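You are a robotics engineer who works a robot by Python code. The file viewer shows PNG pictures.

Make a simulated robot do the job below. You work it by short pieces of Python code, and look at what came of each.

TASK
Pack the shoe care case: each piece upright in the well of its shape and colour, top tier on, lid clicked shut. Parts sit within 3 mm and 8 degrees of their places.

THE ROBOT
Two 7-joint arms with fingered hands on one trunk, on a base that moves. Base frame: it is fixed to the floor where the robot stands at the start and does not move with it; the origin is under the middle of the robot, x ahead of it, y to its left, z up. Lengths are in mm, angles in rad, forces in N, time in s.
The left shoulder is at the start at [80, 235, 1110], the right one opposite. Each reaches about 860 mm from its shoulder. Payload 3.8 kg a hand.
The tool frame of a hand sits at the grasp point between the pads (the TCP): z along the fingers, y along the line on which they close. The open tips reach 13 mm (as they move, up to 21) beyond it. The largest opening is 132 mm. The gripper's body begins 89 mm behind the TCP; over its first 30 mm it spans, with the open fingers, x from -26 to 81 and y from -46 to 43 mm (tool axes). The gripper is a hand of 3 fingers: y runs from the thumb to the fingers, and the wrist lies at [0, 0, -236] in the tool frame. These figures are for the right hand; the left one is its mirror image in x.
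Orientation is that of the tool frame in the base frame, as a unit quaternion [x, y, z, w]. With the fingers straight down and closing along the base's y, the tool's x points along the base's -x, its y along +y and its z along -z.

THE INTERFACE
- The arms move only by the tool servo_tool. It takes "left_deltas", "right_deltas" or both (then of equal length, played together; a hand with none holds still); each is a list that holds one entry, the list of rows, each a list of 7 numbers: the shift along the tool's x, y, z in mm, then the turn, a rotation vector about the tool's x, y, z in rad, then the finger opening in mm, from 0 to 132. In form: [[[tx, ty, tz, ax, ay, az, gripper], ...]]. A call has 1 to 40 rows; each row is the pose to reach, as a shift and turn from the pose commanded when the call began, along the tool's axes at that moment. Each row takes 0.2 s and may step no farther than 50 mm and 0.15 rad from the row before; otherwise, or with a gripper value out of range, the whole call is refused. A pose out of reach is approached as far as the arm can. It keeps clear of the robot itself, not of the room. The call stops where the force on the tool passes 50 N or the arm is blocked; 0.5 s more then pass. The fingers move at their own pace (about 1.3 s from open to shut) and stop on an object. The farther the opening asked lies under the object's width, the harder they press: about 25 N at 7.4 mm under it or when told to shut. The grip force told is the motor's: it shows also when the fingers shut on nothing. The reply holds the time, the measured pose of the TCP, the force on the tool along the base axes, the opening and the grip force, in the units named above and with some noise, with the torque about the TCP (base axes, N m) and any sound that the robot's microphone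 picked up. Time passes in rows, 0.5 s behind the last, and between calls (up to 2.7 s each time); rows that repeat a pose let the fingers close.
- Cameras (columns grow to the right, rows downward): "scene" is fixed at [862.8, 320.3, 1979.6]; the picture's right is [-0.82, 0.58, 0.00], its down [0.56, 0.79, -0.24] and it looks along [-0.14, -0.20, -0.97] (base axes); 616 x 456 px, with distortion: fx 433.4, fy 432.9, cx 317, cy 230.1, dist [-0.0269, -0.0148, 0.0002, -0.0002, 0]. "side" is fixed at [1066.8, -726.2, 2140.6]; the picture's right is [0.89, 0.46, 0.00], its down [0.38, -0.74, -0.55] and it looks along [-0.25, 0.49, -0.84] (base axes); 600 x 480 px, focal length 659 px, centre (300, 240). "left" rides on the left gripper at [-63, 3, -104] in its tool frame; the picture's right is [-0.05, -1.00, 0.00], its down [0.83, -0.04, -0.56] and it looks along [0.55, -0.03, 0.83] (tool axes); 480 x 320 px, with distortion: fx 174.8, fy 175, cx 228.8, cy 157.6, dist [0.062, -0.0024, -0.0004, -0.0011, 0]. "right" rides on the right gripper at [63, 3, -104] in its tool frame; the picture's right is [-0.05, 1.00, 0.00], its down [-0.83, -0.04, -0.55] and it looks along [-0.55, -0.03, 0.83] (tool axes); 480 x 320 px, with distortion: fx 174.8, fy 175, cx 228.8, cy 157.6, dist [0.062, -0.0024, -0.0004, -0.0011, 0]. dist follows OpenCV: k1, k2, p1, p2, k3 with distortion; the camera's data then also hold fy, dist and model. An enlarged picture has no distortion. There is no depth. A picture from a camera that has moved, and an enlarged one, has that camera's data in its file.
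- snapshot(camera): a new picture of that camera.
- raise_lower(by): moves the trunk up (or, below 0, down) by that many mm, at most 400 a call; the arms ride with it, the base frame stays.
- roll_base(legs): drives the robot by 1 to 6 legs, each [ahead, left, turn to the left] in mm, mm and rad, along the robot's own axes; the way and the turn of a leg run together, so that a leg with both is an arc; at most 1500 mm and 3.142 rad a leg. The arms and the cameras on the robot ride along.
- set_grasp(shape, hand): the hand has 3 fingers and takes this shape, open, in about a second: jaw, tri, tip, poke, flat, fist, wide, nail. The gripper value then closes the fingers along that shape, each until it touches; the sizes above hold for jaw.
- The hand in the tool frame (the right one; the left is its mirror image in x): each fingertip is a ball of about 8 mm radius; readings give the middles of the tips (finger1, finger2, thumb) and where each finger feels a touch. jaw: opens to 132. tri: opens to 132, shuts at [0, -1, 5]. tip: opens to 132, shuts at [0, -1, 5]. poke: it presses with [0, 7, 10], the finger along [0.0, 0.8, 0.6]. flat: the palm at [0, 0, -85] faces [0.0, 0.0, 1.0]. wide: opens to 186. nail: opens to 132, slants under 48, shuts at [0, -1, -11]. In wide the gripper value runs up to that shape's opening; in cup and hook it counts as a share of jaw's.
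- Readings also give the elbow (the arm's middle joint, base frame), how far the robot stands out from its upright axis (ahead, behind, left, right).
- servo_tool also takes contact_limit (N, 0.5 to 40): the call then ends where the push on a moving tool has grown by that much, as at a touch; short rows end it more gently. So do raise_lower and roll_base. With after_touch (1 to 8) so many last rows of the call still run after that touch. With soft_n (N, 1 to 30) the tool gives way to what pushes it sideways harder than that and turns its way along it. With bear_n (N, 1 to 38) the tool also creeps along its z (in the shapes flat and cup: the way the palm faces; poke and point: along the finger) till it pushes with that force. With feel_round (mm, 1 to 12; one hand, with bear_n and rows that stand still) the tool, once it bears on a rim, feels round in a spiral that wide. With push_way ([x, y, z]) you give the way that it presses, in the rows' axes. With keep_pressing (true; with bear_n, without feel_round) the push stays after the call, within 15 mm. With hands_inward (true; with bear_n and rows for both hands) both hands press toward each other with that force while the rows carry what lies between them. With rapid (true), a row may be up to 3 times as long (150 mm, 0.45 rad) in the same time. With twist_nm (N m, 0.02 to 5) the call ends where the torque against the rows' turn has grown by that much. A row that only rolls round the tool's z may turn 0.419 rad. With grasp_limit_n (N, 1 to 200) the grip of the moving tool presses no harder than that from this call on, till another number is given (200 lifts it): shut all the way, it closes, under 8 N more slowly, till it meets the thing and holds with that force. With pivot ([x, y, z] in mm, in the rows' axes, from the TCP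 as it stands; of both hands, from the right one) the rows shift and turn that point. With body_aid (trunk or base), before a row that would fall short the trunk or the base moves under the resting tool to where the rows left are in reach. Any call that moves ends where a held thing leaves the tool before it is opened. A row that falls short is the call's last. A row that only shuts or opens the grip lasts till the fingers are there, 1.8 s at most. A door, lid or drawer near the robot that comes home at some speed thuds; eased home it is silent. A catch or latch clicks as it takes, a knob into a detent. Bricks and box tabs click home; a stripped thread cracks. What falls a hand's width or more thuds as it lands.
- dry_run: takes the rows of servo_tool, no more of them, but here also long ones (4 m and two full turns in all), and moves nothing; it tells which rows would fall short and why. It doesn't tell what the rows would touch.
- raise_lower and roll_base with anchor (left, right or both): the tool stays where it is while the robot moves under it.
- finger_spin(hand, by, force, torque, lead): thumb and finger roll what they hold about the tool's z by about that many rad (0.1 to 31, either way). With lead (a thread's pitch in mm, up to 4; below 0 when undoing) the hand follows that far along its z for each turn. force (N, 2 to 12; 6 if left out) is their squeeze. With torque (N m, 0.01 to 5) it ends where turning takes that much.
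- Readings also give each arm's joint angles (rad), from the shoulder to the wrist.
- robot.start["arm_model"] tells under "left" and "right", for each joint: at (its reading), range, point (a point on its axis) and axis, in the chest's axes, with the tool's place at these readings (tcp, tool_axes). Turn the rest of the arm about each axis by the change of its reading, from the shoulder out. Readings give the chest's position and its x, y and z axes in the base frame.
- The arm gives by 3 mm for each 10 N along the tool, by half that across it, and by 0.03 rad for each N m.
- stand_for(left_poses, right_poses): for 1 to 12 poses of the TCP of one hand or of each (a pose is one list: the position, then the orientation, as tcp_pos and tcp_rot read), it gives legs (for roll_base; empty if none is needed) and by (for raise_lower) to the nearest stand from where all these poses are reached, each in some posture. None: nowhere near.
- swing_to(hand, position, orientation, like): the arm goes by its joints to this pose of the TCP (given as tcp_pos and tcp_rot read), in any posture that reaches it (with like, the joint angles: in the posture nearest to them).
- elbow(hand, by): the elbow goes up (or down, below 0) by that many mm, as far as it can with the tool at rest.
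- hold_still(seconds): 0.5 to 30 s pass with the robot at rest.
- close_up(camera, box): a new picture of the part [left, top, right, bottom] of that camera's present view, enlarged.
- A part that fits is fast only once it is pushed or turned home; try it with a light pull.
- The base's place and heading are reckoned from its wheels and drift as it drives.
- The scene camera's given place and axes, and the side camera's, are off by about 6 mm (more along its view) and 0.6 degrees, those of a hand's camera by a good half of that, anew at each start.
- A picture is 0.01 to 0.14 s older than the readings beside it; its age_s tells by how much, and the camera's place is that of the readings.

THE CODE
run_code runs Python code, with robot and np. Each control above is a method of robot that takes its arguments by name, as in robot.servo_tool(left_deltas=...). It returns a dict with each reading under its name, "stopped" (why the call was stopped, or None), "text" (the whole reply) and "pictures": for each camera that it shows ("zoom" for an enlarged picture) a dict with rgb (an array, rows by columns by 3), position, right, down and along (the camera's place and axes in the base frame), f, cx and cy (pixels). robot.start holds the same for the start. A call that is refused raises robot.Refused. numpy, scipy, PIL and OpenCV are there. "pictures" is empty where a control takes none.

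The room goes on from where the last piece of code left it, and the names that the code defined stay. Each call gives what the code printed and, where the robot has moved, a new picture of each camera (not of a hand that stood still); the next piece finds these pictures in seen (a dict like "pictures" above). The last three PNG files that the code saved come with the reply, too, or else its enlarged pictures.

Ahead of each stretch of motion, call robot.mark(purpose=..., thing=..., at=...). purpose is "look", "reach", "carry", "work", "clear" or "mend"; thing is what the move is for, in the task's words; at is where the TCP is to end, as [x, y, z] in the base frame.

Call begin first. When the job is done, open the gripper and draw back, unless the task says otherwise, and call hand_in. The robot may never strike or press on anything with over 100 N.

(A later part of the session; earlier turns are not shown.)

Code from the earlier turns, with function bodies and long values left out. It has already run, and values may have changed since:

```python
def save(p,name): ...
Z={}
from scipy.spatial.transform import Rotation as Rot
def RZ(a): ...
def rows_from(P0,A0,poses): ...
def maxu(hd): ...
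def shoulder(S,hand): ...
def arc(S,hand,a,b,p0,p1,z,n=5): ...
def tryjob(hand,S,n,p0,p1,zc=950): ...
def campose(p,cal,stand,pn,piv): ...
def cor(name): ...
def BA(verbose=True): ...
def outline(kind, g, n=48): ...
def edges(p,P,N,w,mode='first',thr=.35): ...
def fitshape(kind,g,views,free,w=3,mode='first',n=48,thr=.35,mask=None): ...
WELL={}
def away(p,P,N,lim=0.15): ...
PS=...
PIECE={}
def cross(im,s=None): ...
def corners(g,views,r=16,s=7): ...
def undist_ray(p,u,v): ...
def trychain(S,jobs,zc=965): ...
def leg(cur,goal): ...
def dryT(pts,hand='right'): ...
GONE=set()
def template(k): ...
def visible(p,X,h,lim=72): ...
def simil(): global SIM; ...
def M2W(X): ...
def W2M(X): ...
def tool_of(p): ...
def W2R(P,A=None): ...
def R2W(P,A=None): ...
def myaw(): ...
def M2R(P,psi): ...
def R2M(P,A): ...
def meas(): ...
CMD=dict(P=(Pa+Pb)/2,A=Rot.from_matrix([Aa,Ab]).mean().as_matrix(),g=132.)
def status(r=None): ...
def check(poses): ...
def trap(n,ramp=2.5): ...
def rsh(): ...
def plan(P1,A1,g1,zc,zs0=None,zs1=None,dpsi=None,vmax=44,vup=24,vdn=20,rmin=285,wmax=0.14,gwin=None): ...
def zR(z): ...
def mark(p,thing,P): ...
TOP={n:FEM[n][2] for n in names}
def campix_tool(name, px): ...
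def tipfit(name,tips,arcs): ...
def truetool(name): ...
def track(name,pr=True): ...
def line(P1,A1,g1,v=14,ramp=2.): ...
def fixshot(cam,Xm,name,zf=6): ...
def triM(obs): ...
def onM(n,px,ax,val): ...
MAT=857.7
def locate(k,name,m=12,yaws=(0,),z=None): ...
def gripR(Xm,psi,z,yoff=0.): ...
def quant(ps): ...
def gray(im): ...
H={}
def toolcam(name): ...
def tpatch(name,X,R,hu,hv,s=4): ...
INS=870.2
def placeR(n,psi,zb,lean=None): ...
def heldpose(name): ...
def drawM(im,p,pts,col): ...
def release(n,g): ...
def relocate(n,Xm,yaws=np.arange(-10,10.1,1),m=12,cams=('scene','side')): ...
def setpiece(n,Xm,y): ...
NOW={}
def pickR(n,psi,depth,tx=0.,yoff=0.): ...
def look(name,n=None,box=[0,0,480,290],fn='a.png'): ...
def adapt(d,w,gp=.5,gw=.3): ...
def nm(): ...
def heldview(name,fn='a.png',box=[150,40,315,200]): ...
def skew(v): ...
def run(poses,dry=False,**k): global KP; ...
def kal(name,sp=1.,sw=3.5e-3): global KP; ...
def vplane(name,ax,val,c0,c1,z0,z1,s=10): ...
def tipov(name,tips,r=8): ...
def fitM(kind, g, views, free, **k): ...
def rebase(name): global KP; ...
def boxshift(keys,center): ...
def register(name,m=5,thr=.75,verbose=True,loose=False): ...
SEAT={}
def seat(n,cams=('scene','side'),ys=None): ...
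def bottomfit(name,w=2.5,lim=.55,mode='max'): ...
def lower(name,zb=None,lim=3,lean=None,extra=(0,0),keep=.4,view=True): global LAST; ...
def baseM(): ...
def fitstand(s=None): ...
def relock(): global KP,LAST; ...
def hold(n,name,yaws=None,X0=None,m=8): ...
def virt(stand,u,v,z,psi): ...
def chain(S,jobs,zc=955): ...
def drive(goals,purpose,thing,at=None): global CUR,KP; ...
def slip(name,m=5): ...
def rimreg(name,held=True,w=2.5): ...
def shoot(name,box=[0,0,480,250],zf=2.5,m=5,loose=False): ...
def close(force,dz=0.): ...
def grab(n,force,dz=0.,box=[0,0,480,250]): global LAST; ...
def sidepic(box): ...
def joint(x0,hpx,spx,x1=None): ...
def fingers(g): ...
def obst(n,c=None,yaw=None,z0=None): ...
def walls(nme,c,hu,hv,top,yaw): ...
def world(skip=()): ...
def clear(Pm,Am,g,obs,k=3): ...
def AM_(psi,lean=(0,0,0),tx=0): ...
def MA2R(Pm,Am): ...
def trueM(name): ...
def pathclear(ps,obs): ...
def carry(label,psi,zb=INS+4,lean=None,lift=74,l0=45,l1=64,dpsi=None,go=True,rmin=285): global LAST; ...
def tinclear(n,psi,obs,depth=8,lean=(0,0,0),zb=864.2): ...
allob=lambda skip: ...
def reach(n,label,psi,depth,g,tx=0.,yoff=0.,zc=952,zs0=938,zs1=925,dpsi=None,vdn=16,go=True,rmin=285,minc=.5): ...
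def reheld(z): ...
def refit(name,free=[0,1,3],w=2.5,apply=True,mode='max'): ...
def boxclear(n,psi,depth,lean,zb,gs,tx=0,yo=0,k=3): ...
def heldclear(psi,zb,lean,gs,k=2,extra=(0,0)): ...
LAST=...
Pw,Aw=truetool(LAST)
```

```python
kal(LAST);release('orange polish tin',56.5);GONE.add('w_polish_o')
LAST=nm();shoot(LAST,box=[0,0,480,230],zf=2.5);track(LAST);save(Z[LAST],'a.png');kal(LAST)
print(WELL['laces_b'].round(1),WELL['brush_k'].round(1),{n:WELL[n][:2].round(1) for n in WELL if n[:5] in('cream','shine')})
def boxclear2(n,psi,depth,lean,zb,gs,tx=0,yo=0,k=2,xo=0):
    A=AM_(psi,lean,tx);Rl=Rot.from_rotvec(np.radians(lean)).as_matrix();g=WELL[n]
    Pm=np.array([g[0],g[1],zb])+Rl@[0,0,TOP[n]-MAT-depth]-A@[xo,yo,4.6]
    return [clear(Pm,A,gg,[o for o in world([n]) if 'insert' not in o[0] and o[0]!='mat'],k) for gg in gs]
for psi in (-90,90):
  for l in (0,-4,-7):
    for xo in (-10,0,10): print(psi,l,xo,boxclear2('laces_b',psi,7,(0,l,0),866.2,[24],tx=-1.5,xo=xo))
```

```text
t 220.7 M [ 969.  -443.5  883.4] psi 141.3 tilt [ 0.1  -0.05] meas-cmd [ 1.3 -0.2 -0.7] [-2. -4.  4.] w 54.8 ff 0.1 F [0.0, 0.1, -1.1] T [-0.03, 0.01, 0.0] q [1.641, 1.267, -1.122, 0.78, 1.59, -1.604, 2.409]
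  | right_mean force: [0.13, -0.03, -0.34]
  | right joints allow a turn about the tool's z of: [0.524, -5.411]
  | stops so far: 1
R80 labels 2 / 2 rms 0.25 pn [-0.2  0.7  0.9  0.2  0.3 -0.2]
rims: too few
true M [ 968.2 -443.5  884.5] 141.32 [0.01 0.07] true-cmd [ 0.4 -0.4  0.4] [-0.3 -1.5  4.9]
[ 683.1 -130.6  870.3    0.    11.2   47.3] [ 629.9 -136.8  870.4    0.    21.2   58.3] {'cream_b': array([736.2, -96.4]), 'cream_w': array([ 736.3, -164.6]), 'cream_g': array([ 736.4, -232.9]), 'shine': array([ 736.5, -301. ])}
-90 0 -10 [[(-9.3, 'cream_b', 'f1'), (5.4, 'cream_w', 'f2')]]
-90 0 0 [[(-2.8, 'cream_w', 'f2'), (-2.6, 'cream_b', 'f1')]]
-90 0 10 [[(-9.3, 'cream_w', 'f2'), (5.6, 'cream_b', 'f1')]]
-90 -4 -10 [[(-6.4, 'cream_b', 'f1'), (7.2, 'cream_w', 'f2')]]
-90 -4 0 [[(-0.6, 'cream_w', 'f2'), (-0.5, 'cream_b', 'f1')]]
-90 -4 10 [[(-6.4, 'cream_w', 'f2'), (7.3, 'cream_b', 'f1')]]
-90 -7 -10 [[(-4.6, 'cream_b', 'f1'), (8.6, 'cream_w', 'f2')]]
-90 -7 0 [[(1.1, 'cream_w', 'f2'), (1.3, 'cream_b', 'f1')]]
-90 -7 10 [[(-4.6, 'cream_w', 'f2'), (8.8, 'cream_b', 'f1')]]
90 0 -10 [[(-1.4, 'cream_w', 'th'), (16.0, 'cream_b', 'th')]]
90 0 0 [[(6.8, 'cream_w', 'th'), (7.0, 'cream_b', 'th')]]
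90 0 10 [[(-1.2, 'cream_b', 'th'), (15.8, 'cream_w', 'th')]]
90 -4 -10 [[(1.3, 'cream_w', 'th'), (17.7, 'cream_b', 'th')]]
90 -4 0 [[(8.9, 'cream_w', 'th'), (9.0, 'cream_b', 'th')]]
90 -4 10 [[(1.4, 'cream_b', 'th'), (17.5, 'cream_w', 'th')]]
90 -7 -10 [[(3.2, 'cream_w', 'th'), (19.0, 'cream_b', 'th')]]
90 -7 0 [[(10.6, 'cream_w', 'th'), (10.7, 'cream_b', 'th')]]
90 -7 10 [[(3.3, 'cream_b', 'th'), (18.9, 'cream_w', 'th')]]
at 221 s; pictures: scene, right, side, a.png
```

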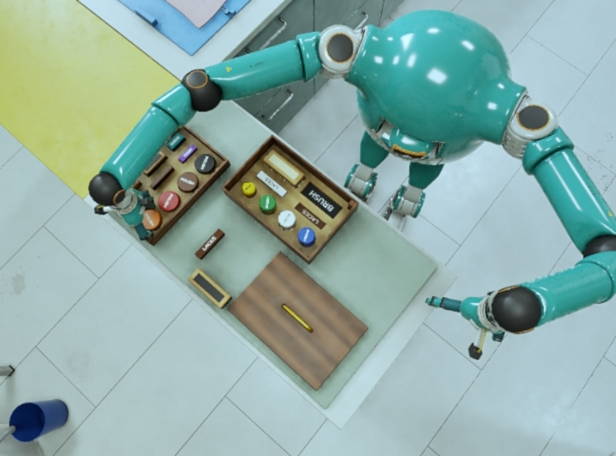

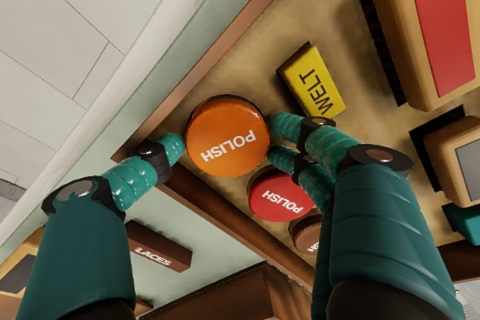

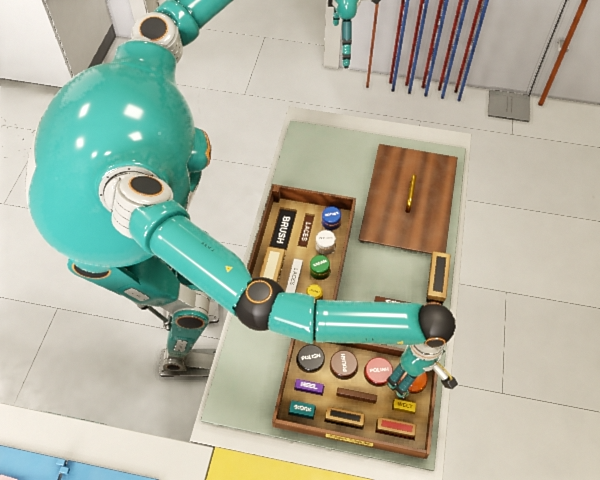

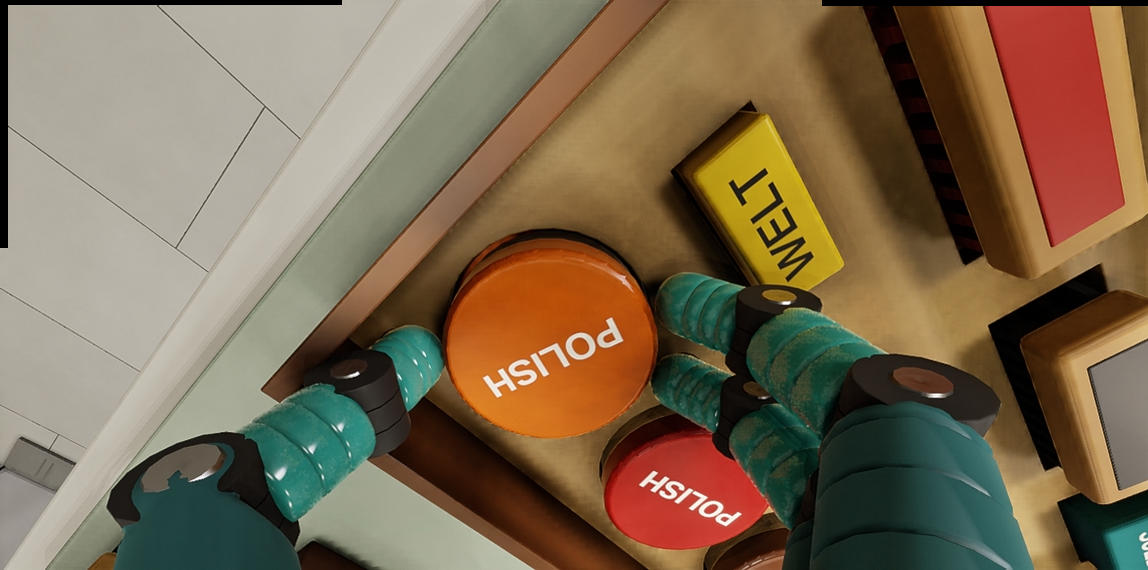

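```python
print({k:v.round(1) for k,v in SEAT.items()},TOP['cream_b']-MAT,PS['cream'],PS['laces'],PS['brush'])
def bc(n,psi,depth,lean,zb,gg,obs,tx=0,yo=0,k=3,xo=0):
    A=AM_(psi,lean,tx);Rl=Rot.from_rotvec(np.radians(lean)).as_matrix();g=WELL[n]
    Pm=np.array([g[0],g[1],zb])+Rl@[0,0,TOP[n]-MAT-depth]-A@[xo,yo,4.6]
    return [(c[0],c[1],c[2]) for c in clear(Pm,A,gg,obs,k)]
print('A')
for zb in (867,868.3):
  for l in (-4,-6,-8):
    print(zb,l,bc('laces_b',-90,7,(0,l,0),zb,22,allob(['laces_b','brush_k']),tx=-1,yo=1.5))
print('C')
for zb in (867,868.3):
  for l in (0,3,6):
    print(zb,l,bc('laces_b',90,7,(0,l,0),zb,22,allob(['laces_b']),tx=-1,yo=1.5))
print('brush with laces in');print(bc('brush_k',-90,10.2,(0,9,0),865.6,43,allob(['brush_k']),tx=-1,yo=1))
```

```text
{'cream_w': array([-1.6, -0.6, -0.1]), 'laces_w': array([0.4, 0.3, 0.1]), 'brush_c': array([ 1.4, -0.5,  0.2]), 'cream_b': array([-0.2, -1.3, -0.1]), 'cream_g': array([-1.6,  0.2,  0.1]), 'shine': array([-0.7,  0.3,  0. ]), 'dauber_r': array([-0.3,  1.3, -0. ]), 'welt': array([0.8, 0.1, 0.1]), 'suede': array([ 0.7, -0.3,  0.3]), 'polish_r': array([1. , 0.6, 0.2]), 'heel': array([0.1, 1.2, 0. ]), 'polish_k': array([ 1.1, -0. ,  0.2]), 'polish_b': array([-1.2,  1.2,  0.2])} 41.25555427399911 ('c', 22, 22) ('r', 46, 10) ('r', 57, 20)
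A
867 -4 [(-0.3, 'case insert', 'thnail'), (0.9, 'cream_w', 'f2'), (1.0, 'cream_b', 'f1')]
867 -6 [(-1.2, 'case insert', 'thnail'), (2.1, 'cream_w', 'f2'), (2.2, 'cream_b', 'f1')]
867 -8 [(-2.1, 'case insert', 'thnail'), (3.3, 'cream_w', 'f2'), (3.4, 'cream_b', 'f1')]
868.3 -4 [(1.0, 'case insert', 'thnail'), (1.2, 'cream_w', 'f2'), (1.3, 'cream_b', 'f1')]
868.3 -6 [(0.1, 'case insert', 'thnail'), (2.3, 'cream_w', 'f2'), (2.4, 'cream_b', 'f1')]
868.3 -8 [(-0.8, 'case insert', 'thnail'), (3.5, 'cream_w', 'f2'), (3.6, 'cream_b', 'f1')]
C
867 0 [(-6.5, 'brush_k', 'f1'), (1.5, 'case insert', 'thnail'), (7.0, 'cream_w', 'th')]
867 3 [(-4.2, 'brush_k', 'f1'), (0.1, 'case insert', 'thnail'), (5.6, 'cream_w', 'th')]
867 6 [(-1.9, 'brush_k', 'f1'), (-1.2, 'case insert', 'thnail'), (4.4, 'cream_w', 'th')]
868.3 0 [(-5.8, 'brush_k', 'f1'), (2.8, 'case insert', 'thnail'), (7.3, 'cream_w', 'th')]
868.3 3 [(-3.4, 'brush_k', 'f1'), (1.4, 'case insert', 'thnail'), (6.0, 'cream_w', 'th')]
868.3 6 [(-1.2, 'brush_k', 'f1'), (0.1, 'case insert', 'thnail'), (4.7, 'cream_w', 'th')]
brush with laces in
[(-0.3, 'case near', 'th'), (2.9, 'laces_b', 'f1'), (8.3, 'case insert', 'f1nail')]
at 221 s; pictures: none, as the robot has not moved
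```

```python
print(NOW['laces_b'],PIECE['laces_b'].round(3))
ps=reach('laces_b','brown laces box',0,6.8,34,tx=-1.2,yoff=0,zc=930,zs0=912,zs1=905,vdn=14,dpsi=219)
if ps is None:
    LAST=nm();look(LAST,'laces_b');kal(LAST);seat('polish_o')
```

```text
(array([ 911.47176224, -281.90633345,  877.89861691]), 0.0, array([ 910.98932426, -281.98538256,  877.89861691])) [ 9.11472e+02 -2.81906e+02  8.77299e+02 -6.00000e-03  4.58000e+01
  9.80000e+00]
36 right hand would fall short: row 27, 28, 29, 30, 31, 32, 33, 34, 35, 36 (row 27: joint 3, 7 at its end (1 is at the shoulder); short by 3.0 mm and 2.67 rad; another posture of the arm reaches the last pose; with body_aid the robot looks for a place from which the rows are in reach) [(2.6, 'tier left', 'th', 0), (4.5, 'mat', 'thnail', 35), (7.7, 'laces_b', 'f2', 34)]
at 221 s; pictures: scene, side
```

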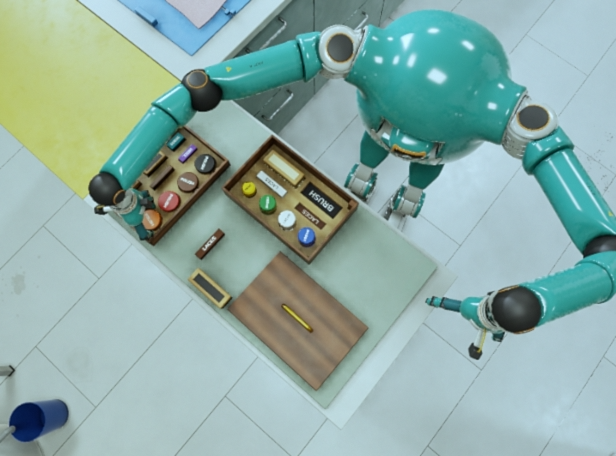

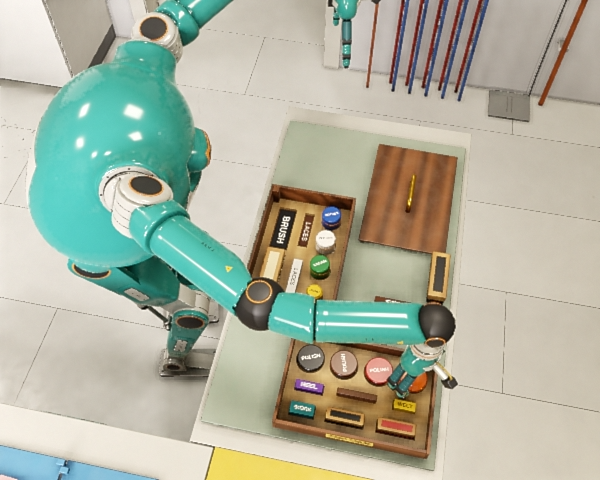

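```python
_rows0=rows_from
def rows_from(P,A,poses):
    rows=[list(r) for r in _rows0(P,A,poses)];prev=np.zeros(3)
    for r in rows:
        v=np.array(r[3:6]);n=np.linalg.norm(v)
        if n>1.5:
            v2=v*(1-2*np.pi/n)
            if np.linalg.norm(v2-prev)<np.linalg.norm(v-prev): v=v2
        r[3:6]=[float(x) for x in v];prev=v
    return rows
ps=reach('laces_b','brown laces box',0,6.8,34,tx=-1.2,yoff=0,zc=930,zs0=912,zs1=905,vdn=14,dpsi=219,go=False)
R_=np.array(rows_from(CMD['P'],CMD['A'],ps));print(np.linalg.norm(np.diff(R_[:,3:6],axis=0),axis=1).round(3),R_[-1].round(3))
```

```text
36 every row is in reach [(2.6, 'tier left', 'th', 0), (4.5, 'mat', 'thnail', 35), (7.7, 'laces_b', 'f2', 34)]
[0.    0.018 0.071 0.123 0.137 0.137 0.137 0.137 0.137 0.137 0.137 0.137
 0.137 0.137 0.137 0.137 0.137 0.137 0.137 0.137 0.137 0.137 0.137 0.137
 0.137 0.137 0.137 0.137 0.137 0.11  0.056 0.008 0.    0.    0.   ] [-1.44651e+02 -8.95040e+01  8.99100e+00  1.10000e-02  3.70000e-02
 -3.81600e+00  3.40000e+01]
at 221 s; pictures: scene, side
```

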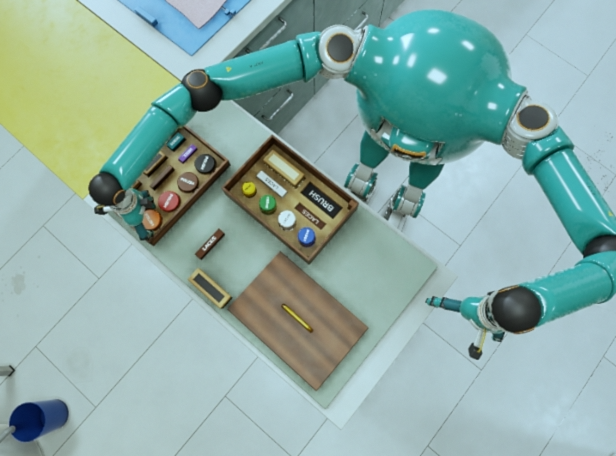

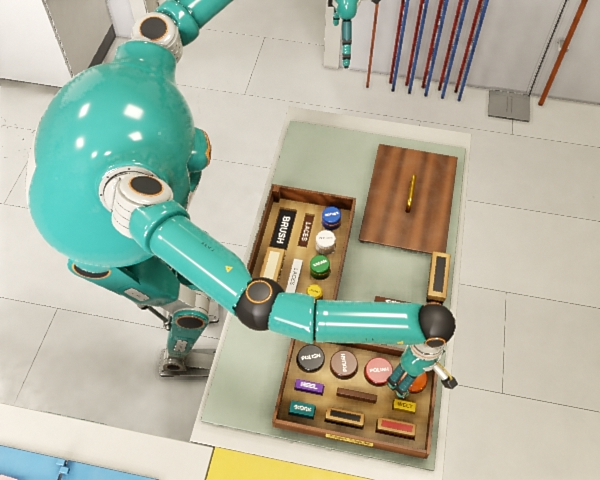

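```python
ps=reach('laces_b','brown laces box',0,6.8,34,tx=-1.2,yoff=0,zc=930,zs0=912,zs1=905,vdn=14,dpsi=219)
if ps is None:
    LAST=nm();look(LAST,'laces_b');kal(LAST);seat('polish_o')
```

```text
36 every row is in reach [(2.6, 'tier left', 'th', 0), (4.5, 'mat', 'thnail', 35), (7.7, 'laces_b', 'f2', 34)]
t 228.2 M [ 913.8 -284.5  875.8] psi -0.6 tilt [-0.08  1.17] meas-cmd [ 2.8 -1.8  0.3] [-1.  1. -4.] w 32.8 ff 0.0 F [-0.6, 0.0, -0.3] T [0.0, -0.03, 0.0] q [1.607, 1.257, -1.079, 1.34, 1.597, -1.59, -0.84]
  | right joints allow a turn about the tool's z of: [3.84, -2.094]
  | stops so far: 1
no labels
rims: too few
true M [ 913.4 -283.7  875.4] -0.46 [-0.06  1.05] true-cmd [ 2.2 -1.1 -0.1] [-2.8  0.5 -2.4]
label score 0.96 yaw 0.0 centre in tool [ 1.4  1.7 -2.4] moved [ 0.5 -0.1  0. ]
polish_o yaw 264.0 top minus seated [-0.1 -0.5  0.2] [0.0, 0.0]
at 228 s; pictures: scene, right, side, a.png
```

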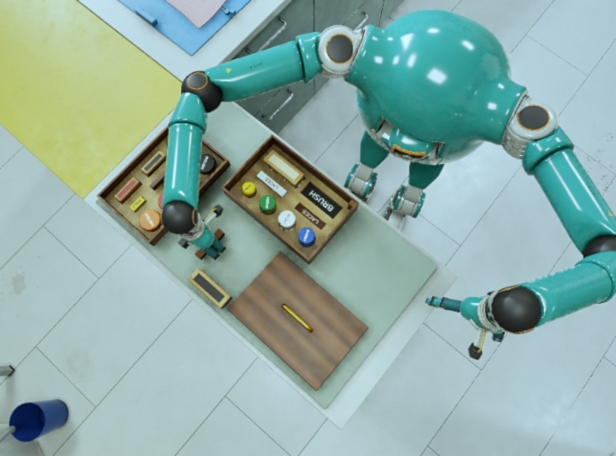

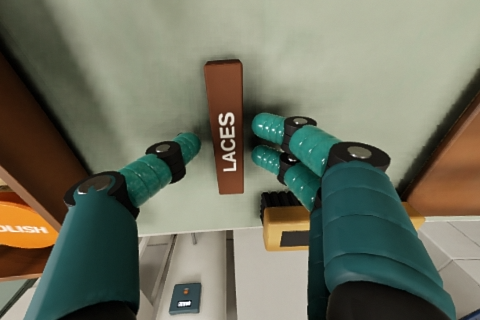

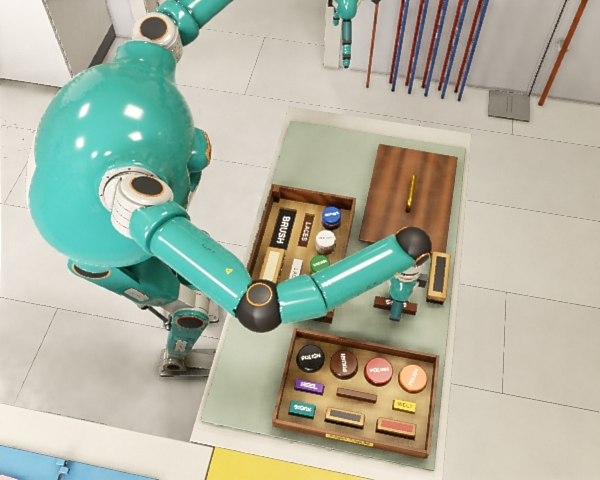

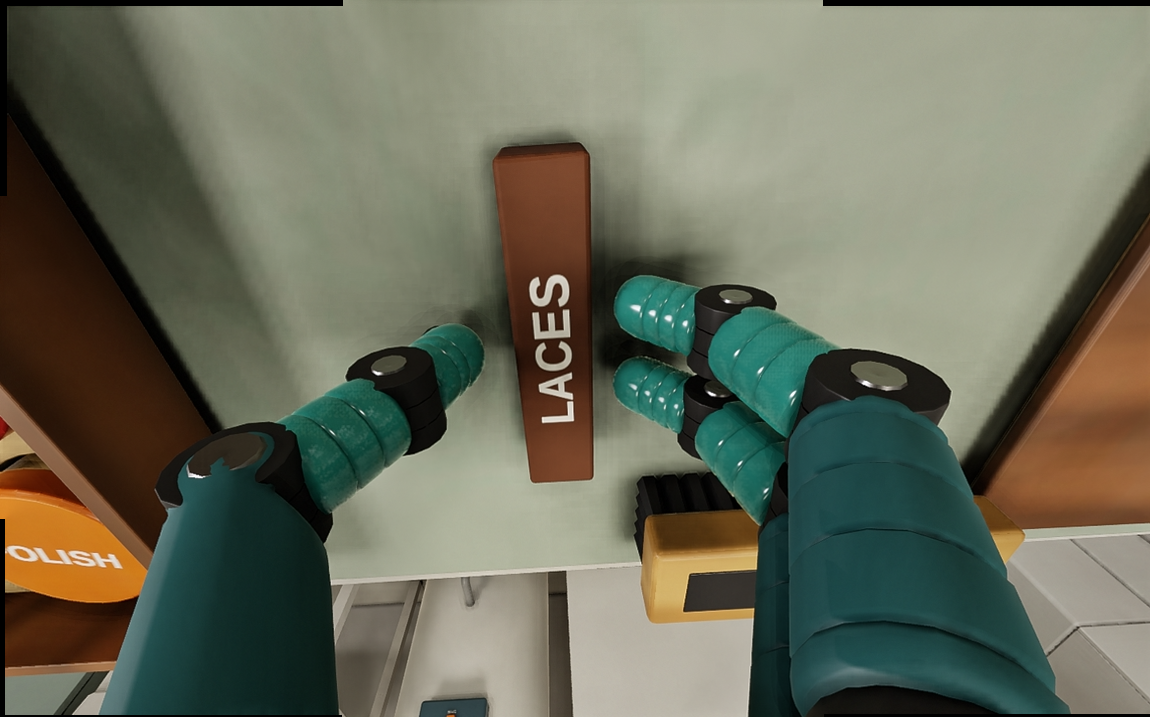

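```python
print(grab('laces_b',3.5,dz=0.)); save(Z[LAST],'a.png')
refit(LAST,apply=False);refit(LAST,[0,1,2,3],apply=False);print(W2M(R2W(CMD['P'],CMD['A'])[0]).round(1))
```

```text
t 229.4 M [ 913.8 -284.6  875.9] psi -0.6 tilt [-0.08  1.17] meas-cmd [ 2.6 -1.8  0.4] [-1.  1. -4.] w 15.3 ff 3.3 F [-0.4, -0.5, 0.8] T [0.02, -0.01, 0.01] q [1.607, 1.258, -1.079, 1.34, 1.597, -1.59, -0.84]
  | right_mean force: [-0.08, 0.14, 0.18]
  | right_touch: [[10.8, 11.6, 4.8], [-12.7, 10.2, 5.0], [-0.4, -9.3, 5.3]]
  | right joints allow a turn about the tool's z of: [3.84, -2.094]
  | stops so far: 1
[[12.8, 17.7, 4.7], [-12.5, 17.8, 5.7], [-0.4, -15.9, 3.4]]
no labels
rims: too few
true M [ 913.3 -283.8  875.5] -0.48 [-0.07  1.05] true-cmd [ 1.9 -1.2  0.1] [-2.8  0.6 -2.6]
held laces_b score 0.96 yaw 0.0 centre in tool [ 1.2  1.6 -2.3] moved [ 0.6 -0.4 -0. ]
True
refit [-0.95 -0.12 -0.5   0.   45.66  9.77] resid 0.1 160 shift in tool [ 0.95 -0.12 -0.  ]
refit [-1.65 -0.09  0.3   0.   45.66  9.77] resid 0.09 160 shift in tool [ 1.65 -0.08 -0.8 ]
[ 911.7 -282.2  875.5]
at 229 s; pictures: scene, right, side, a.png
```

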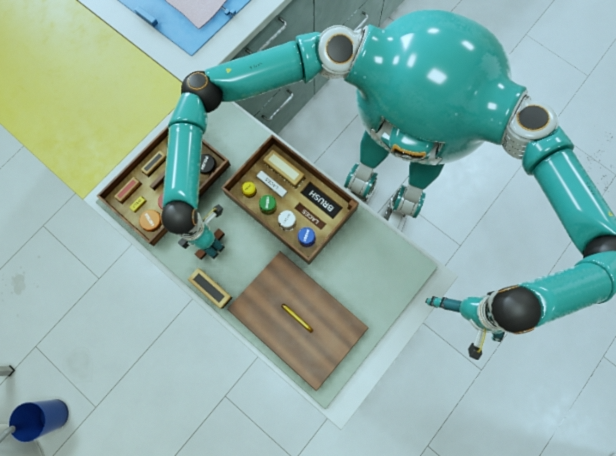

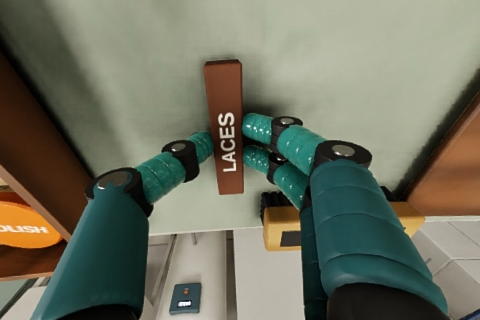

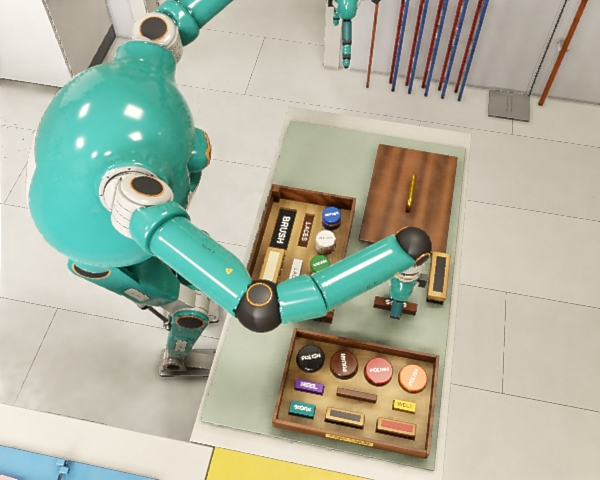

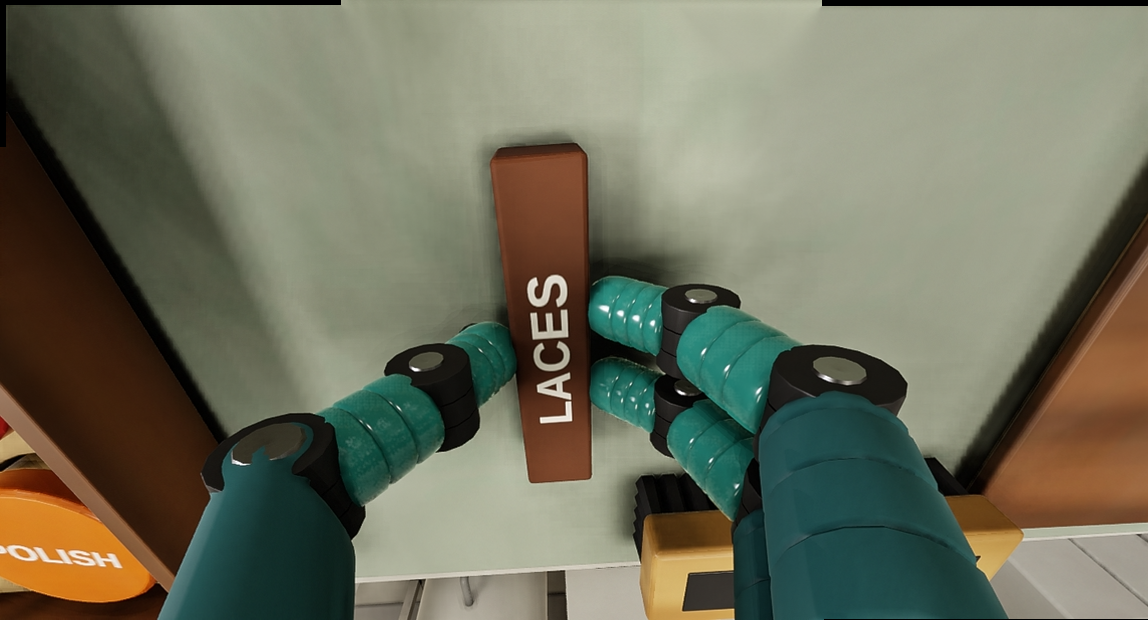

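```python
H['c']=H['c']+[.4,0,0]
print(heldclear(90,866.2,(0,0,0),[16,24],k=3))
ps=carry('brown laces box',90,zb=INS+4,lift=76,l0=45,l1=62)
```

```text
[[(0.8, 'case insert', 'thnail'), (6.5, 'cream_b', 'th'), (9.0, 'cream_w', 'th')], [(0.7, 'case insert', 'thnail'), (5.3, 'cream_b', 'th'), (7.8, 'cream_w', 'th')]]
21 every row is in reach [(7.7, 'mat', 'thnail', 0), (8.8, 'case insert', 'thnail', 20), (10.1, 'cream_b', 'th', 20), (23.3, 'case far', 'thnail', 11)]
t 234.0 M [ 684.6 -127.5  892.7] psi 89.8 tilt [-1.4  -0.07] meas-cmd [-0.4  1.5  0.7] [-1.  6. -1.] w 14.2 ff 3.4 F [0.6, 0.3, 0.1] T [-0.01, 0.01, 0.0] q [1.658, 1.136, -1.028, 2.159, 1.651, -1.67, -1.473]
  | right_touch: [[11.0, 10.9, 5.0], [-12.2, 11.0, 5.3], [0.3, -9.1, 5.0]]
  | right joints allow a turn about the tool's z of: [4.363, -1.396]
  | stops so far: 1
R83 labels 1 / 1 rms 0.19 pn [ 0.2  0.8  0.4  0.2 -0.1  0.1]
rims 14 med 0.0 pn [-0.1  0.6  1.   0.1  0.   0.1]
true M [ 685.  -128.3  892.3] 89.82 [-1.35 -0.03] true-cmd [0.2 0.8 0.3] [-0.6  5.2 -0.9]
slip score 0.99 yaw 0.0 shift in tool [0. 0. 0.]
underside minus well [0.33 0.71] z 874.5 yaw -0.05 lean [ 0.3  -0.04]
at 234 s; pictures: scene, right, side, a.png
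```

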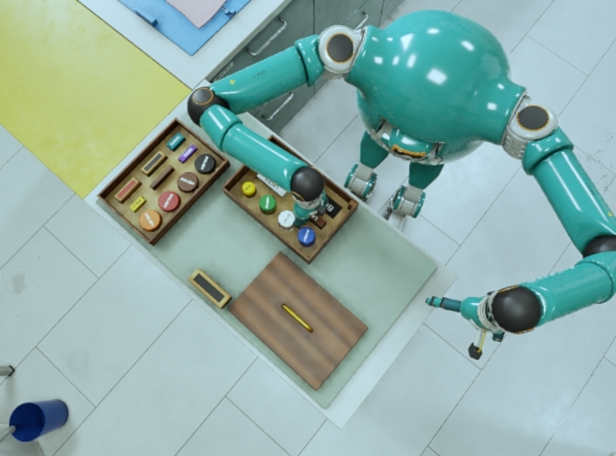

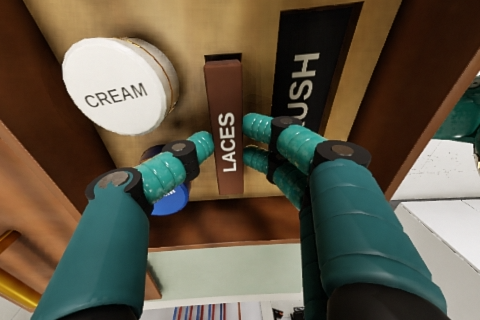

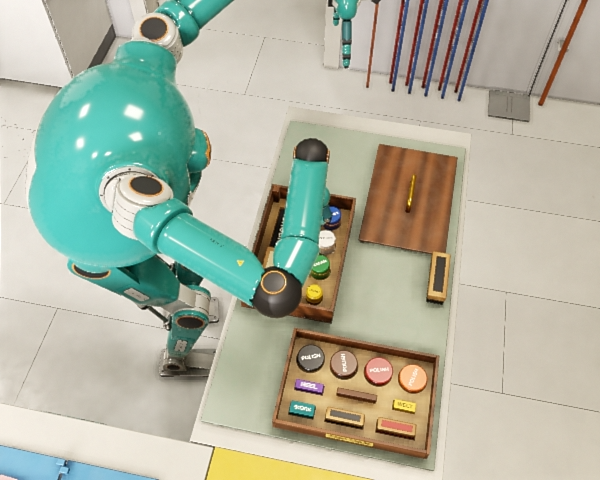

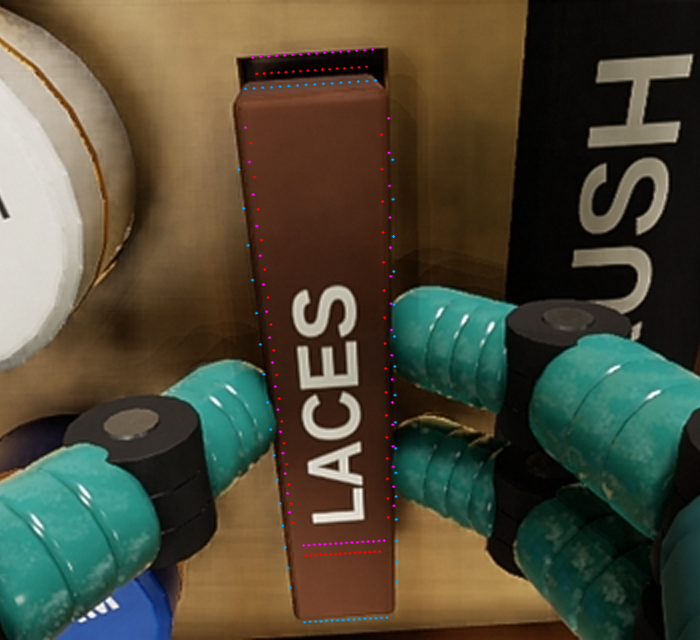

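```python
r=lower(LAST,866.2,3,keep=.6,extra=(0,-.2))
```

```text
underside minus well [0.33 0.71] z 874.5 yaw -0.05 lean [ 0.3  -0.04]
move [-0.  -0.7 -8.1] [ 0. -0.  0.]
t 235.4 M [ 685.4 -129.1  884.5] psi 89.8 tilt [-1.38  0.09] meas-cmd [0.7 0.7 0.5] [ 1.  6. -1.] w 14.7 ff 3.2 F [0.5, -0.7, 0.2] T [-0.04, 0.0, 0.02] q [1.641, 1.134, -1.037, 2.161, 1.628, -1.658, -1.475]
  | right_touch: [[11.1, 10.3, 5.3], [-11.6, 9.4, 4.8], [-0.1, -10.3, 6.5]]
  | right joints allow a turn about the tool's z of: [4.363, -1.396]
  | stops so far: 1
R84 labels 1 / 1 rms 0.16 pn [ 0.7  0.1  0.4  0.1 -0.2 -0. ]
rims 14 med 0.07 pn [ 0.8  0.2  0.3  0.2 -0.1 -0.3]
true M [ 685.2 -128.7  883.9] 89.87 [-1.21  0.08] true-cmd [ 0.5  1.  -0.1] [2.  3.1 0.1]
slip score 0.98 yaw 0.0 shift in tool [-0.01 -1.   -0.02]
underside minus well [0.56 0.39] z 866.1 yaw -0.0 lean [ 0.16 -0.16]
at 235 s; pictures: scene, right, side, a.png
```

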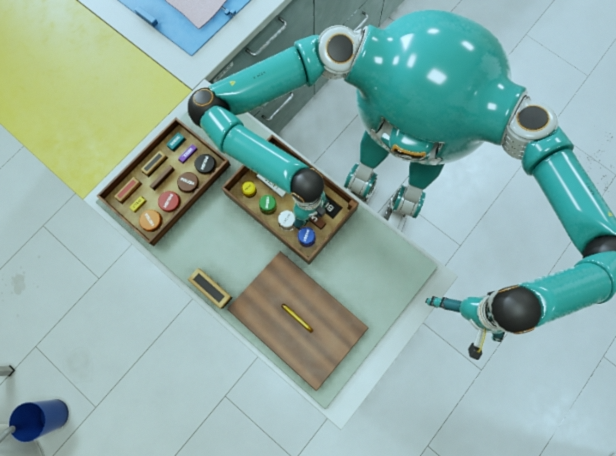

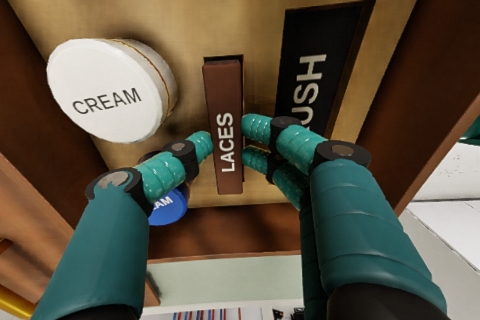

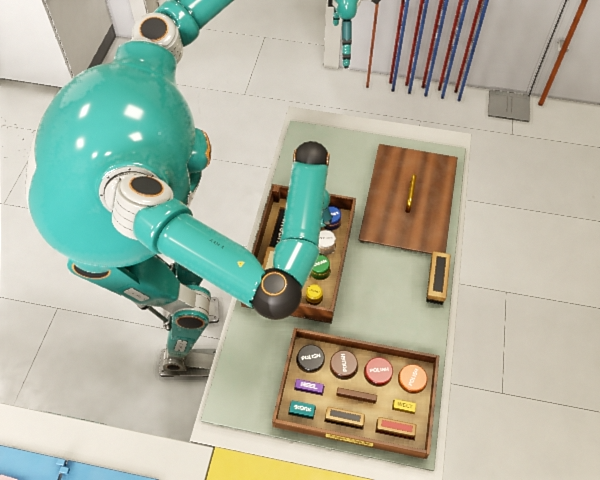

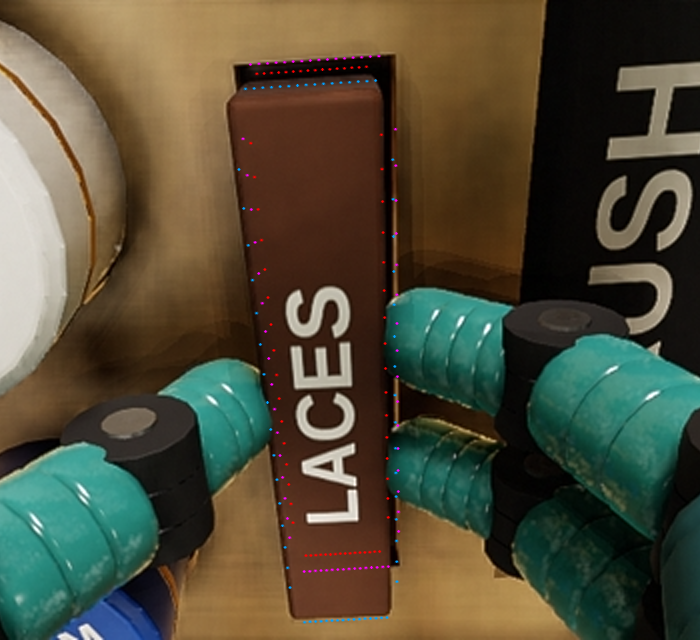

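```python
kal(LAST);release('brown laces box',24);GONE.add('w_laces_b')
LAST=nm();shoot(LAST,box=[0,0,480,230],zf=2.5);track(LAST);save(Z[LAST],'a.png');kal(LAST)
print(NOW['brush_k'],PIECE['brush_k'].round(3))
ps=reach('brush_k','black brush',-90,10.2,53,tx=-1,yoff=0,zc=950,zs0=935,zs1=925,dpsi=-180,go=False)
R_=np.array(rows_from(CMD['P'],CMD['A'],ps));print(np.linalg.norm(np.diff(R_[:,3:6],axis=0),axis=1).max())
```

```text
t 236.7 M [ 685.4 -129.2  884.5] psi 89.8 tilt [-1.38  0.09] meas-cmd [0.7 0.5 0.5] [ 1.  6. -1.] w 25.8 ff 0.0 F [-0.5, -0.8, -0.9] T [-0.02, 0.01, 0.04] q [1.641, 1.134, -1.037, 2.161, 1.63, -1.658, -1.475]
  | right_mean force: [-0.24, -0.08, -0.03]
  | right joints allow a turn about the tool's z of: [4.363, -1.396]
  | stops so far: 1
R85 labels 1 / 1 rms 0.16 pn [ 0.7  0.1  0.4  0.1 -0.2 -0. ]
rims: too few
true M [ 685.  -128.9  884.1] 89.88 [-1.21  0.06] true-cmd [0.3 0.7 0.1] [1.5 2.8 0.4]
(array([ 994.9679087 , -198.35602354,  893.70580985]), 0.0, array([ 994.6799252 , -198.53261633,  893.70580985])) [ 9.94968e+02 -1.98356e+02  8.93557e+02  2.00000e-03  1.09290e+01
  4.56100e+01]
32 every row is in reach [(3.7, 'case insert', 'thnail', 0), (7.2, 'brush_k', 'f1', 30), (10.4, 'cream_b', 'th', 1), (21.5, 'case far', 'thnail', 9)]
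0.13827943321718264
at 237 s; pictures: scene, right, side, a.png
```

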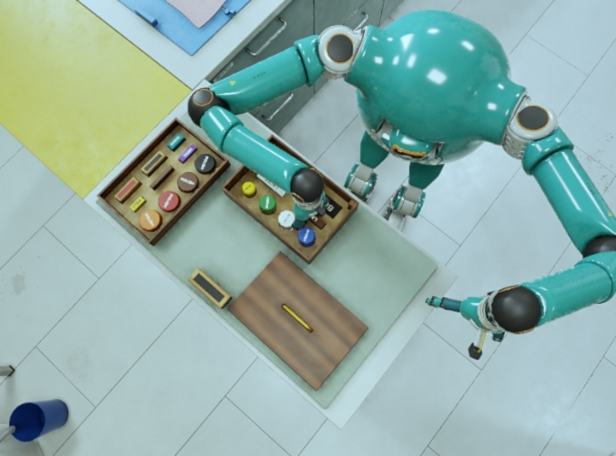

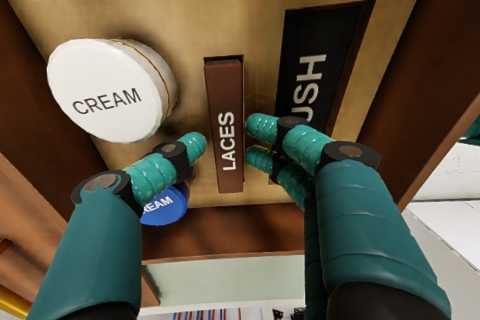

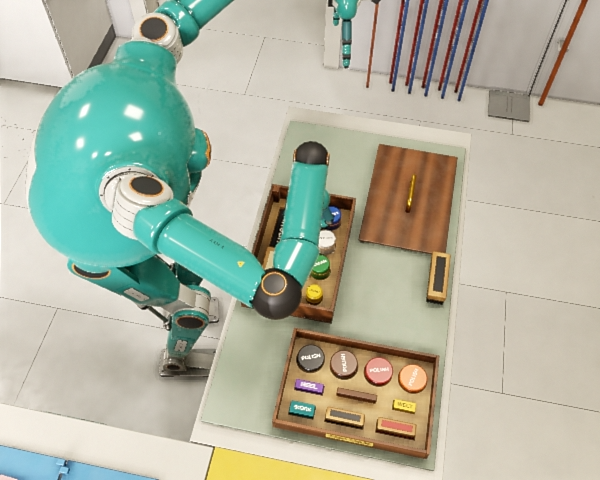

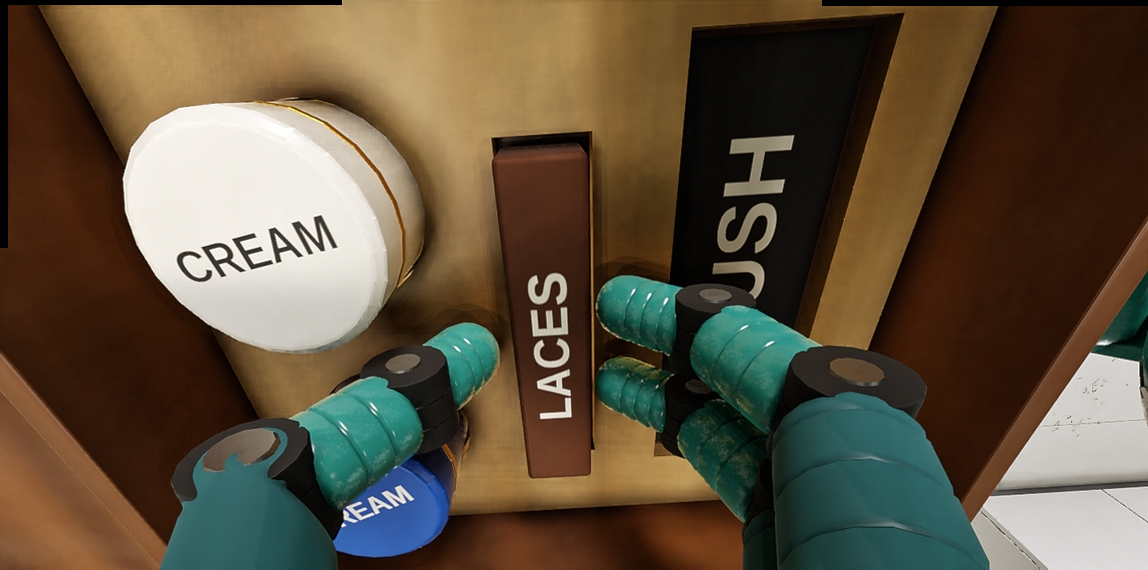

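```python
ps=reach('brush_k','black brush',-90,10.2,53,tx=-1,yoff=0,zc=950,zs0=935,zs1=925,dpsi=-180)
if ps is None:
    LAST=nm();look(LAST);kal(LAST);seat('laces_b')
    g0=PIECE['brush_k'].copy();g,e,k=fitM('r',g0,[LAST],[0,1,3],w=3.5,mode='max',n=120);P,A=truetool(LAST);print(g.round(2),e,(A.T@(M2W(g[:3])-P)).round(1))
    g,e,k=fitM('r',g,[LAST],[0,1,2,3],w=2,mode='max',n=120);print(g.round(2),e,(A.T@(M2W(g[:3])-P)).round(1))
```

```text
32 every row is in reach [(3.7, 'case insert', 'thnail', 0), (7.2, 'brush_k', 'f1', 30), (10.4, 'cream_b', 'th', 1), (21.5, 'case far', 'thnail', 9)]
t 243.3 M [ 996.4 -197.5  886.3] psi -89.8 tilt [1.15 0.02] meas-cmd [ 1.3  1.2 -1.6] [ 1. -2.  2.] w 52.5 ff 0.2 F [0.2, 0.1, 0.9] T [0.03, -0.05, 0.0] q [1.831, 0.796, -1.129, 0.62, 1.459, -1.627, 0.48]
  | right joints allow a turn about the tool's z of: [2.443, -3.491]
  | stops so far: 1
no labels
rims: too few
true M [ 995.4 -197.1  887.4] -89.65 [1.04 0.03] true-cmd [ 0.2  1.4 -0.5] [ 0.6 -0.6  4.4]
laces_b side not seen 0.25
laces_b one view f_scene yaw 90.0 off [0.9 1.3 0. ]
[ 995.15 -197.53  893.56    0.     10.93   45.61] 0.07981372478297988 [-0.5 -0.2 -6.1]
[ 995.16 -197.48  893.68    0.     10.93   45.61] 0.009947871784757967 [-0.4 -0.1 -6.2]
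at 243 s; pictures: scene, right, side, a.png
```

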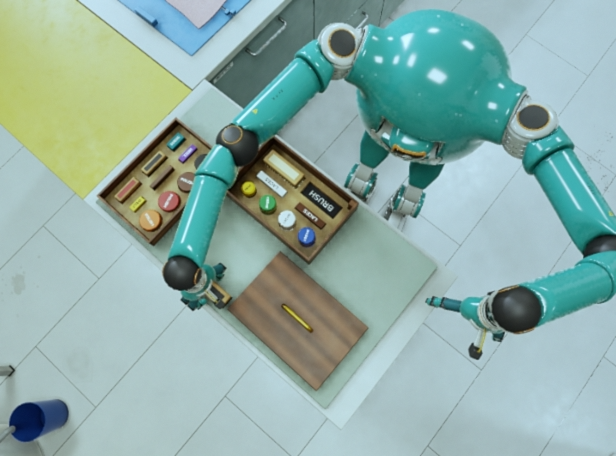

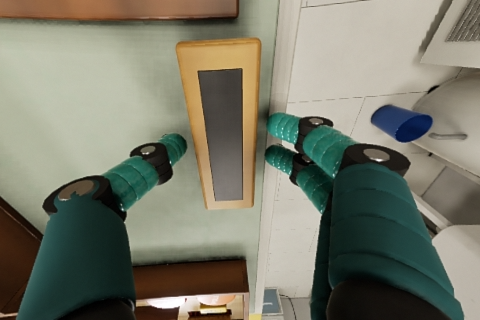

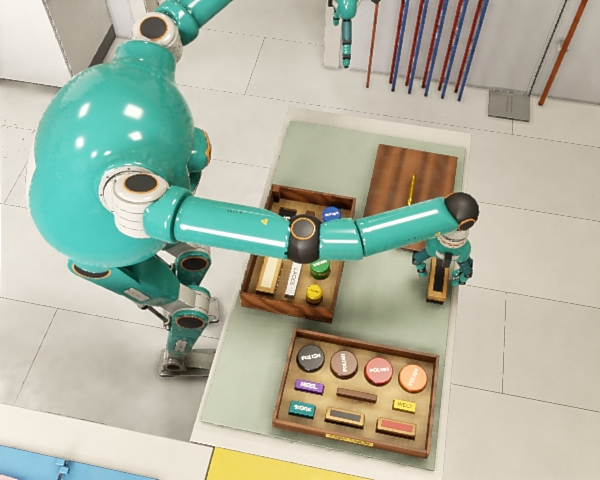

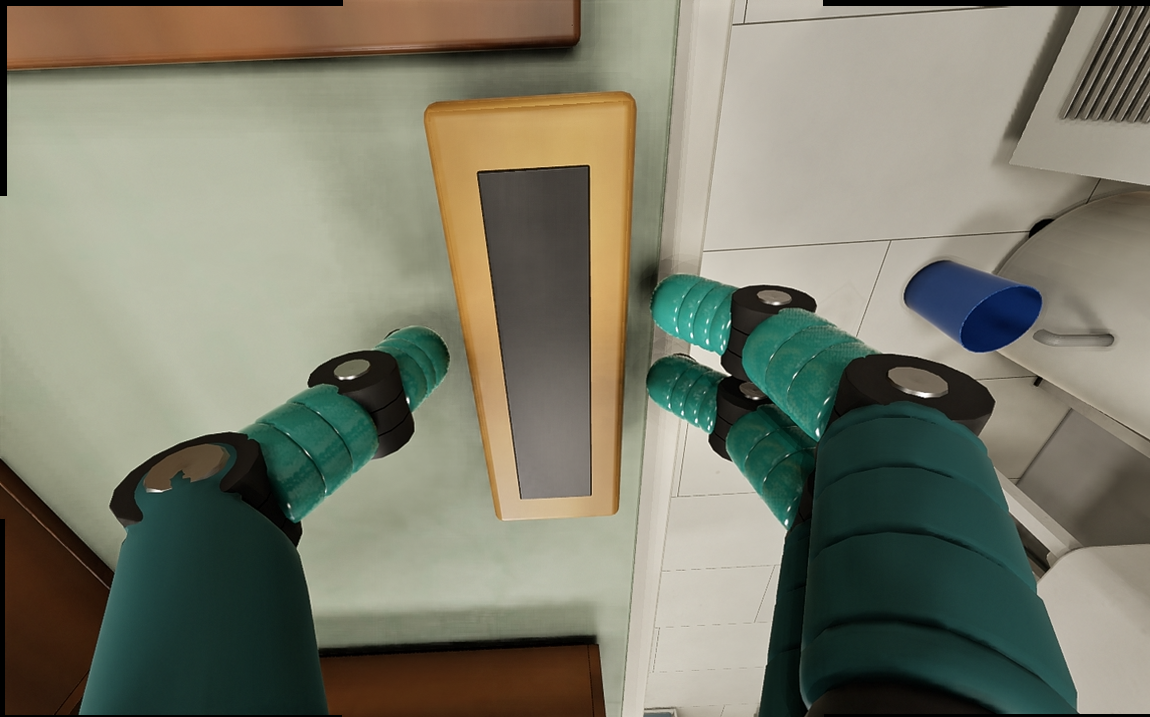

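```python
print(grab('brush_k',7.8,dz=.4)); save(Z[LAST],'a.png')
for l in (8,9,10):
  for zb in (865.6,866.8): print(l,zb,heldclear(-90,zb,(0,l,0),[37,42],k=2))
```

```text
t 244.9 M [ 996.  -198.2  887.1] psi -89.9 tilt [0.98 0.04] meas-cmd [ 1.1  0.3 -1.2] [1. 0. 0.] w 36.5 ff 7.6 F [-0.4, -0.7, -0.2] T [0.01, 0.01, 0.03] q [1.829, 0.799, -1.127, 0.625, 1.459, -1.627, 0.48]
  | right_touch: [[11.2, 20.1, 5.1], [-12.1, 20.6, 5.1], [0.0, -20.1, 4.5]]
  | right joints allow a turn about the tool's z of: [2.443, -3.491]
  | stops so far: 1
[[11.7, 26.2, 4.2], [-12.3, 26.1, 5.7], [0.1, -26.7, 3.4]]
no labels
rims: too few
true M [ 995.6 -199.9  886.7] -89.73 [0.97 0.04] true-cmd [ 1.1 -1.4 -1.5] [0.4 0.7 2.8]
fit [ 995.8 -198.7  893.6] 0.1 free z [ 995.8 -198.8  893.4] 0.01
held brush_k centre in tool [ 1.1  0.3 -6.7] yaw 0.13
True
8 865.6 [[(0.4, 'case near', 'th'), (4.5, 'laces_b', 'f2')], [(-0.7, 'case near', 'th'), (2.5, 'laces_b', 'f2')]]
8 866.8 [[(1.0, 'case near', 'th'), (5.3, 'laces_b', 'f2')], [(-0.4, 'case near', 'th'), (3.3, 'laces_b', 'f2')]]
9 865.6 [[(1.5, 'case near', 'th'), (3.7, 'laces_b', 'f2')], [(0.3, 'case near', 'th'), (1.8, 'laces_b', 'f2')]]
9 866.8 [[(2.0, 'case near', 'th'), (4.6, 'laces_b', 'f2')], [(0.6, 'case near', 'th'), (2.6, 'laces_b', 'f2')]]
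10 865.6 [[(2.6, 'case near', 'th'), (3.0, 'laces_b', 'f2')], [(1.1, 'laces_b', 'f2'), (1.3, 'case near', 'th')]]
10 866.8 [[(3.0, 'case near', 'th'), (3.9, 'laces_b', 'f2')], [(1.6, 'case near', 'th'), (1.9, 'laces_b', 'f2')]]
at 245 s; pictures: scene, right, side, a.png
```

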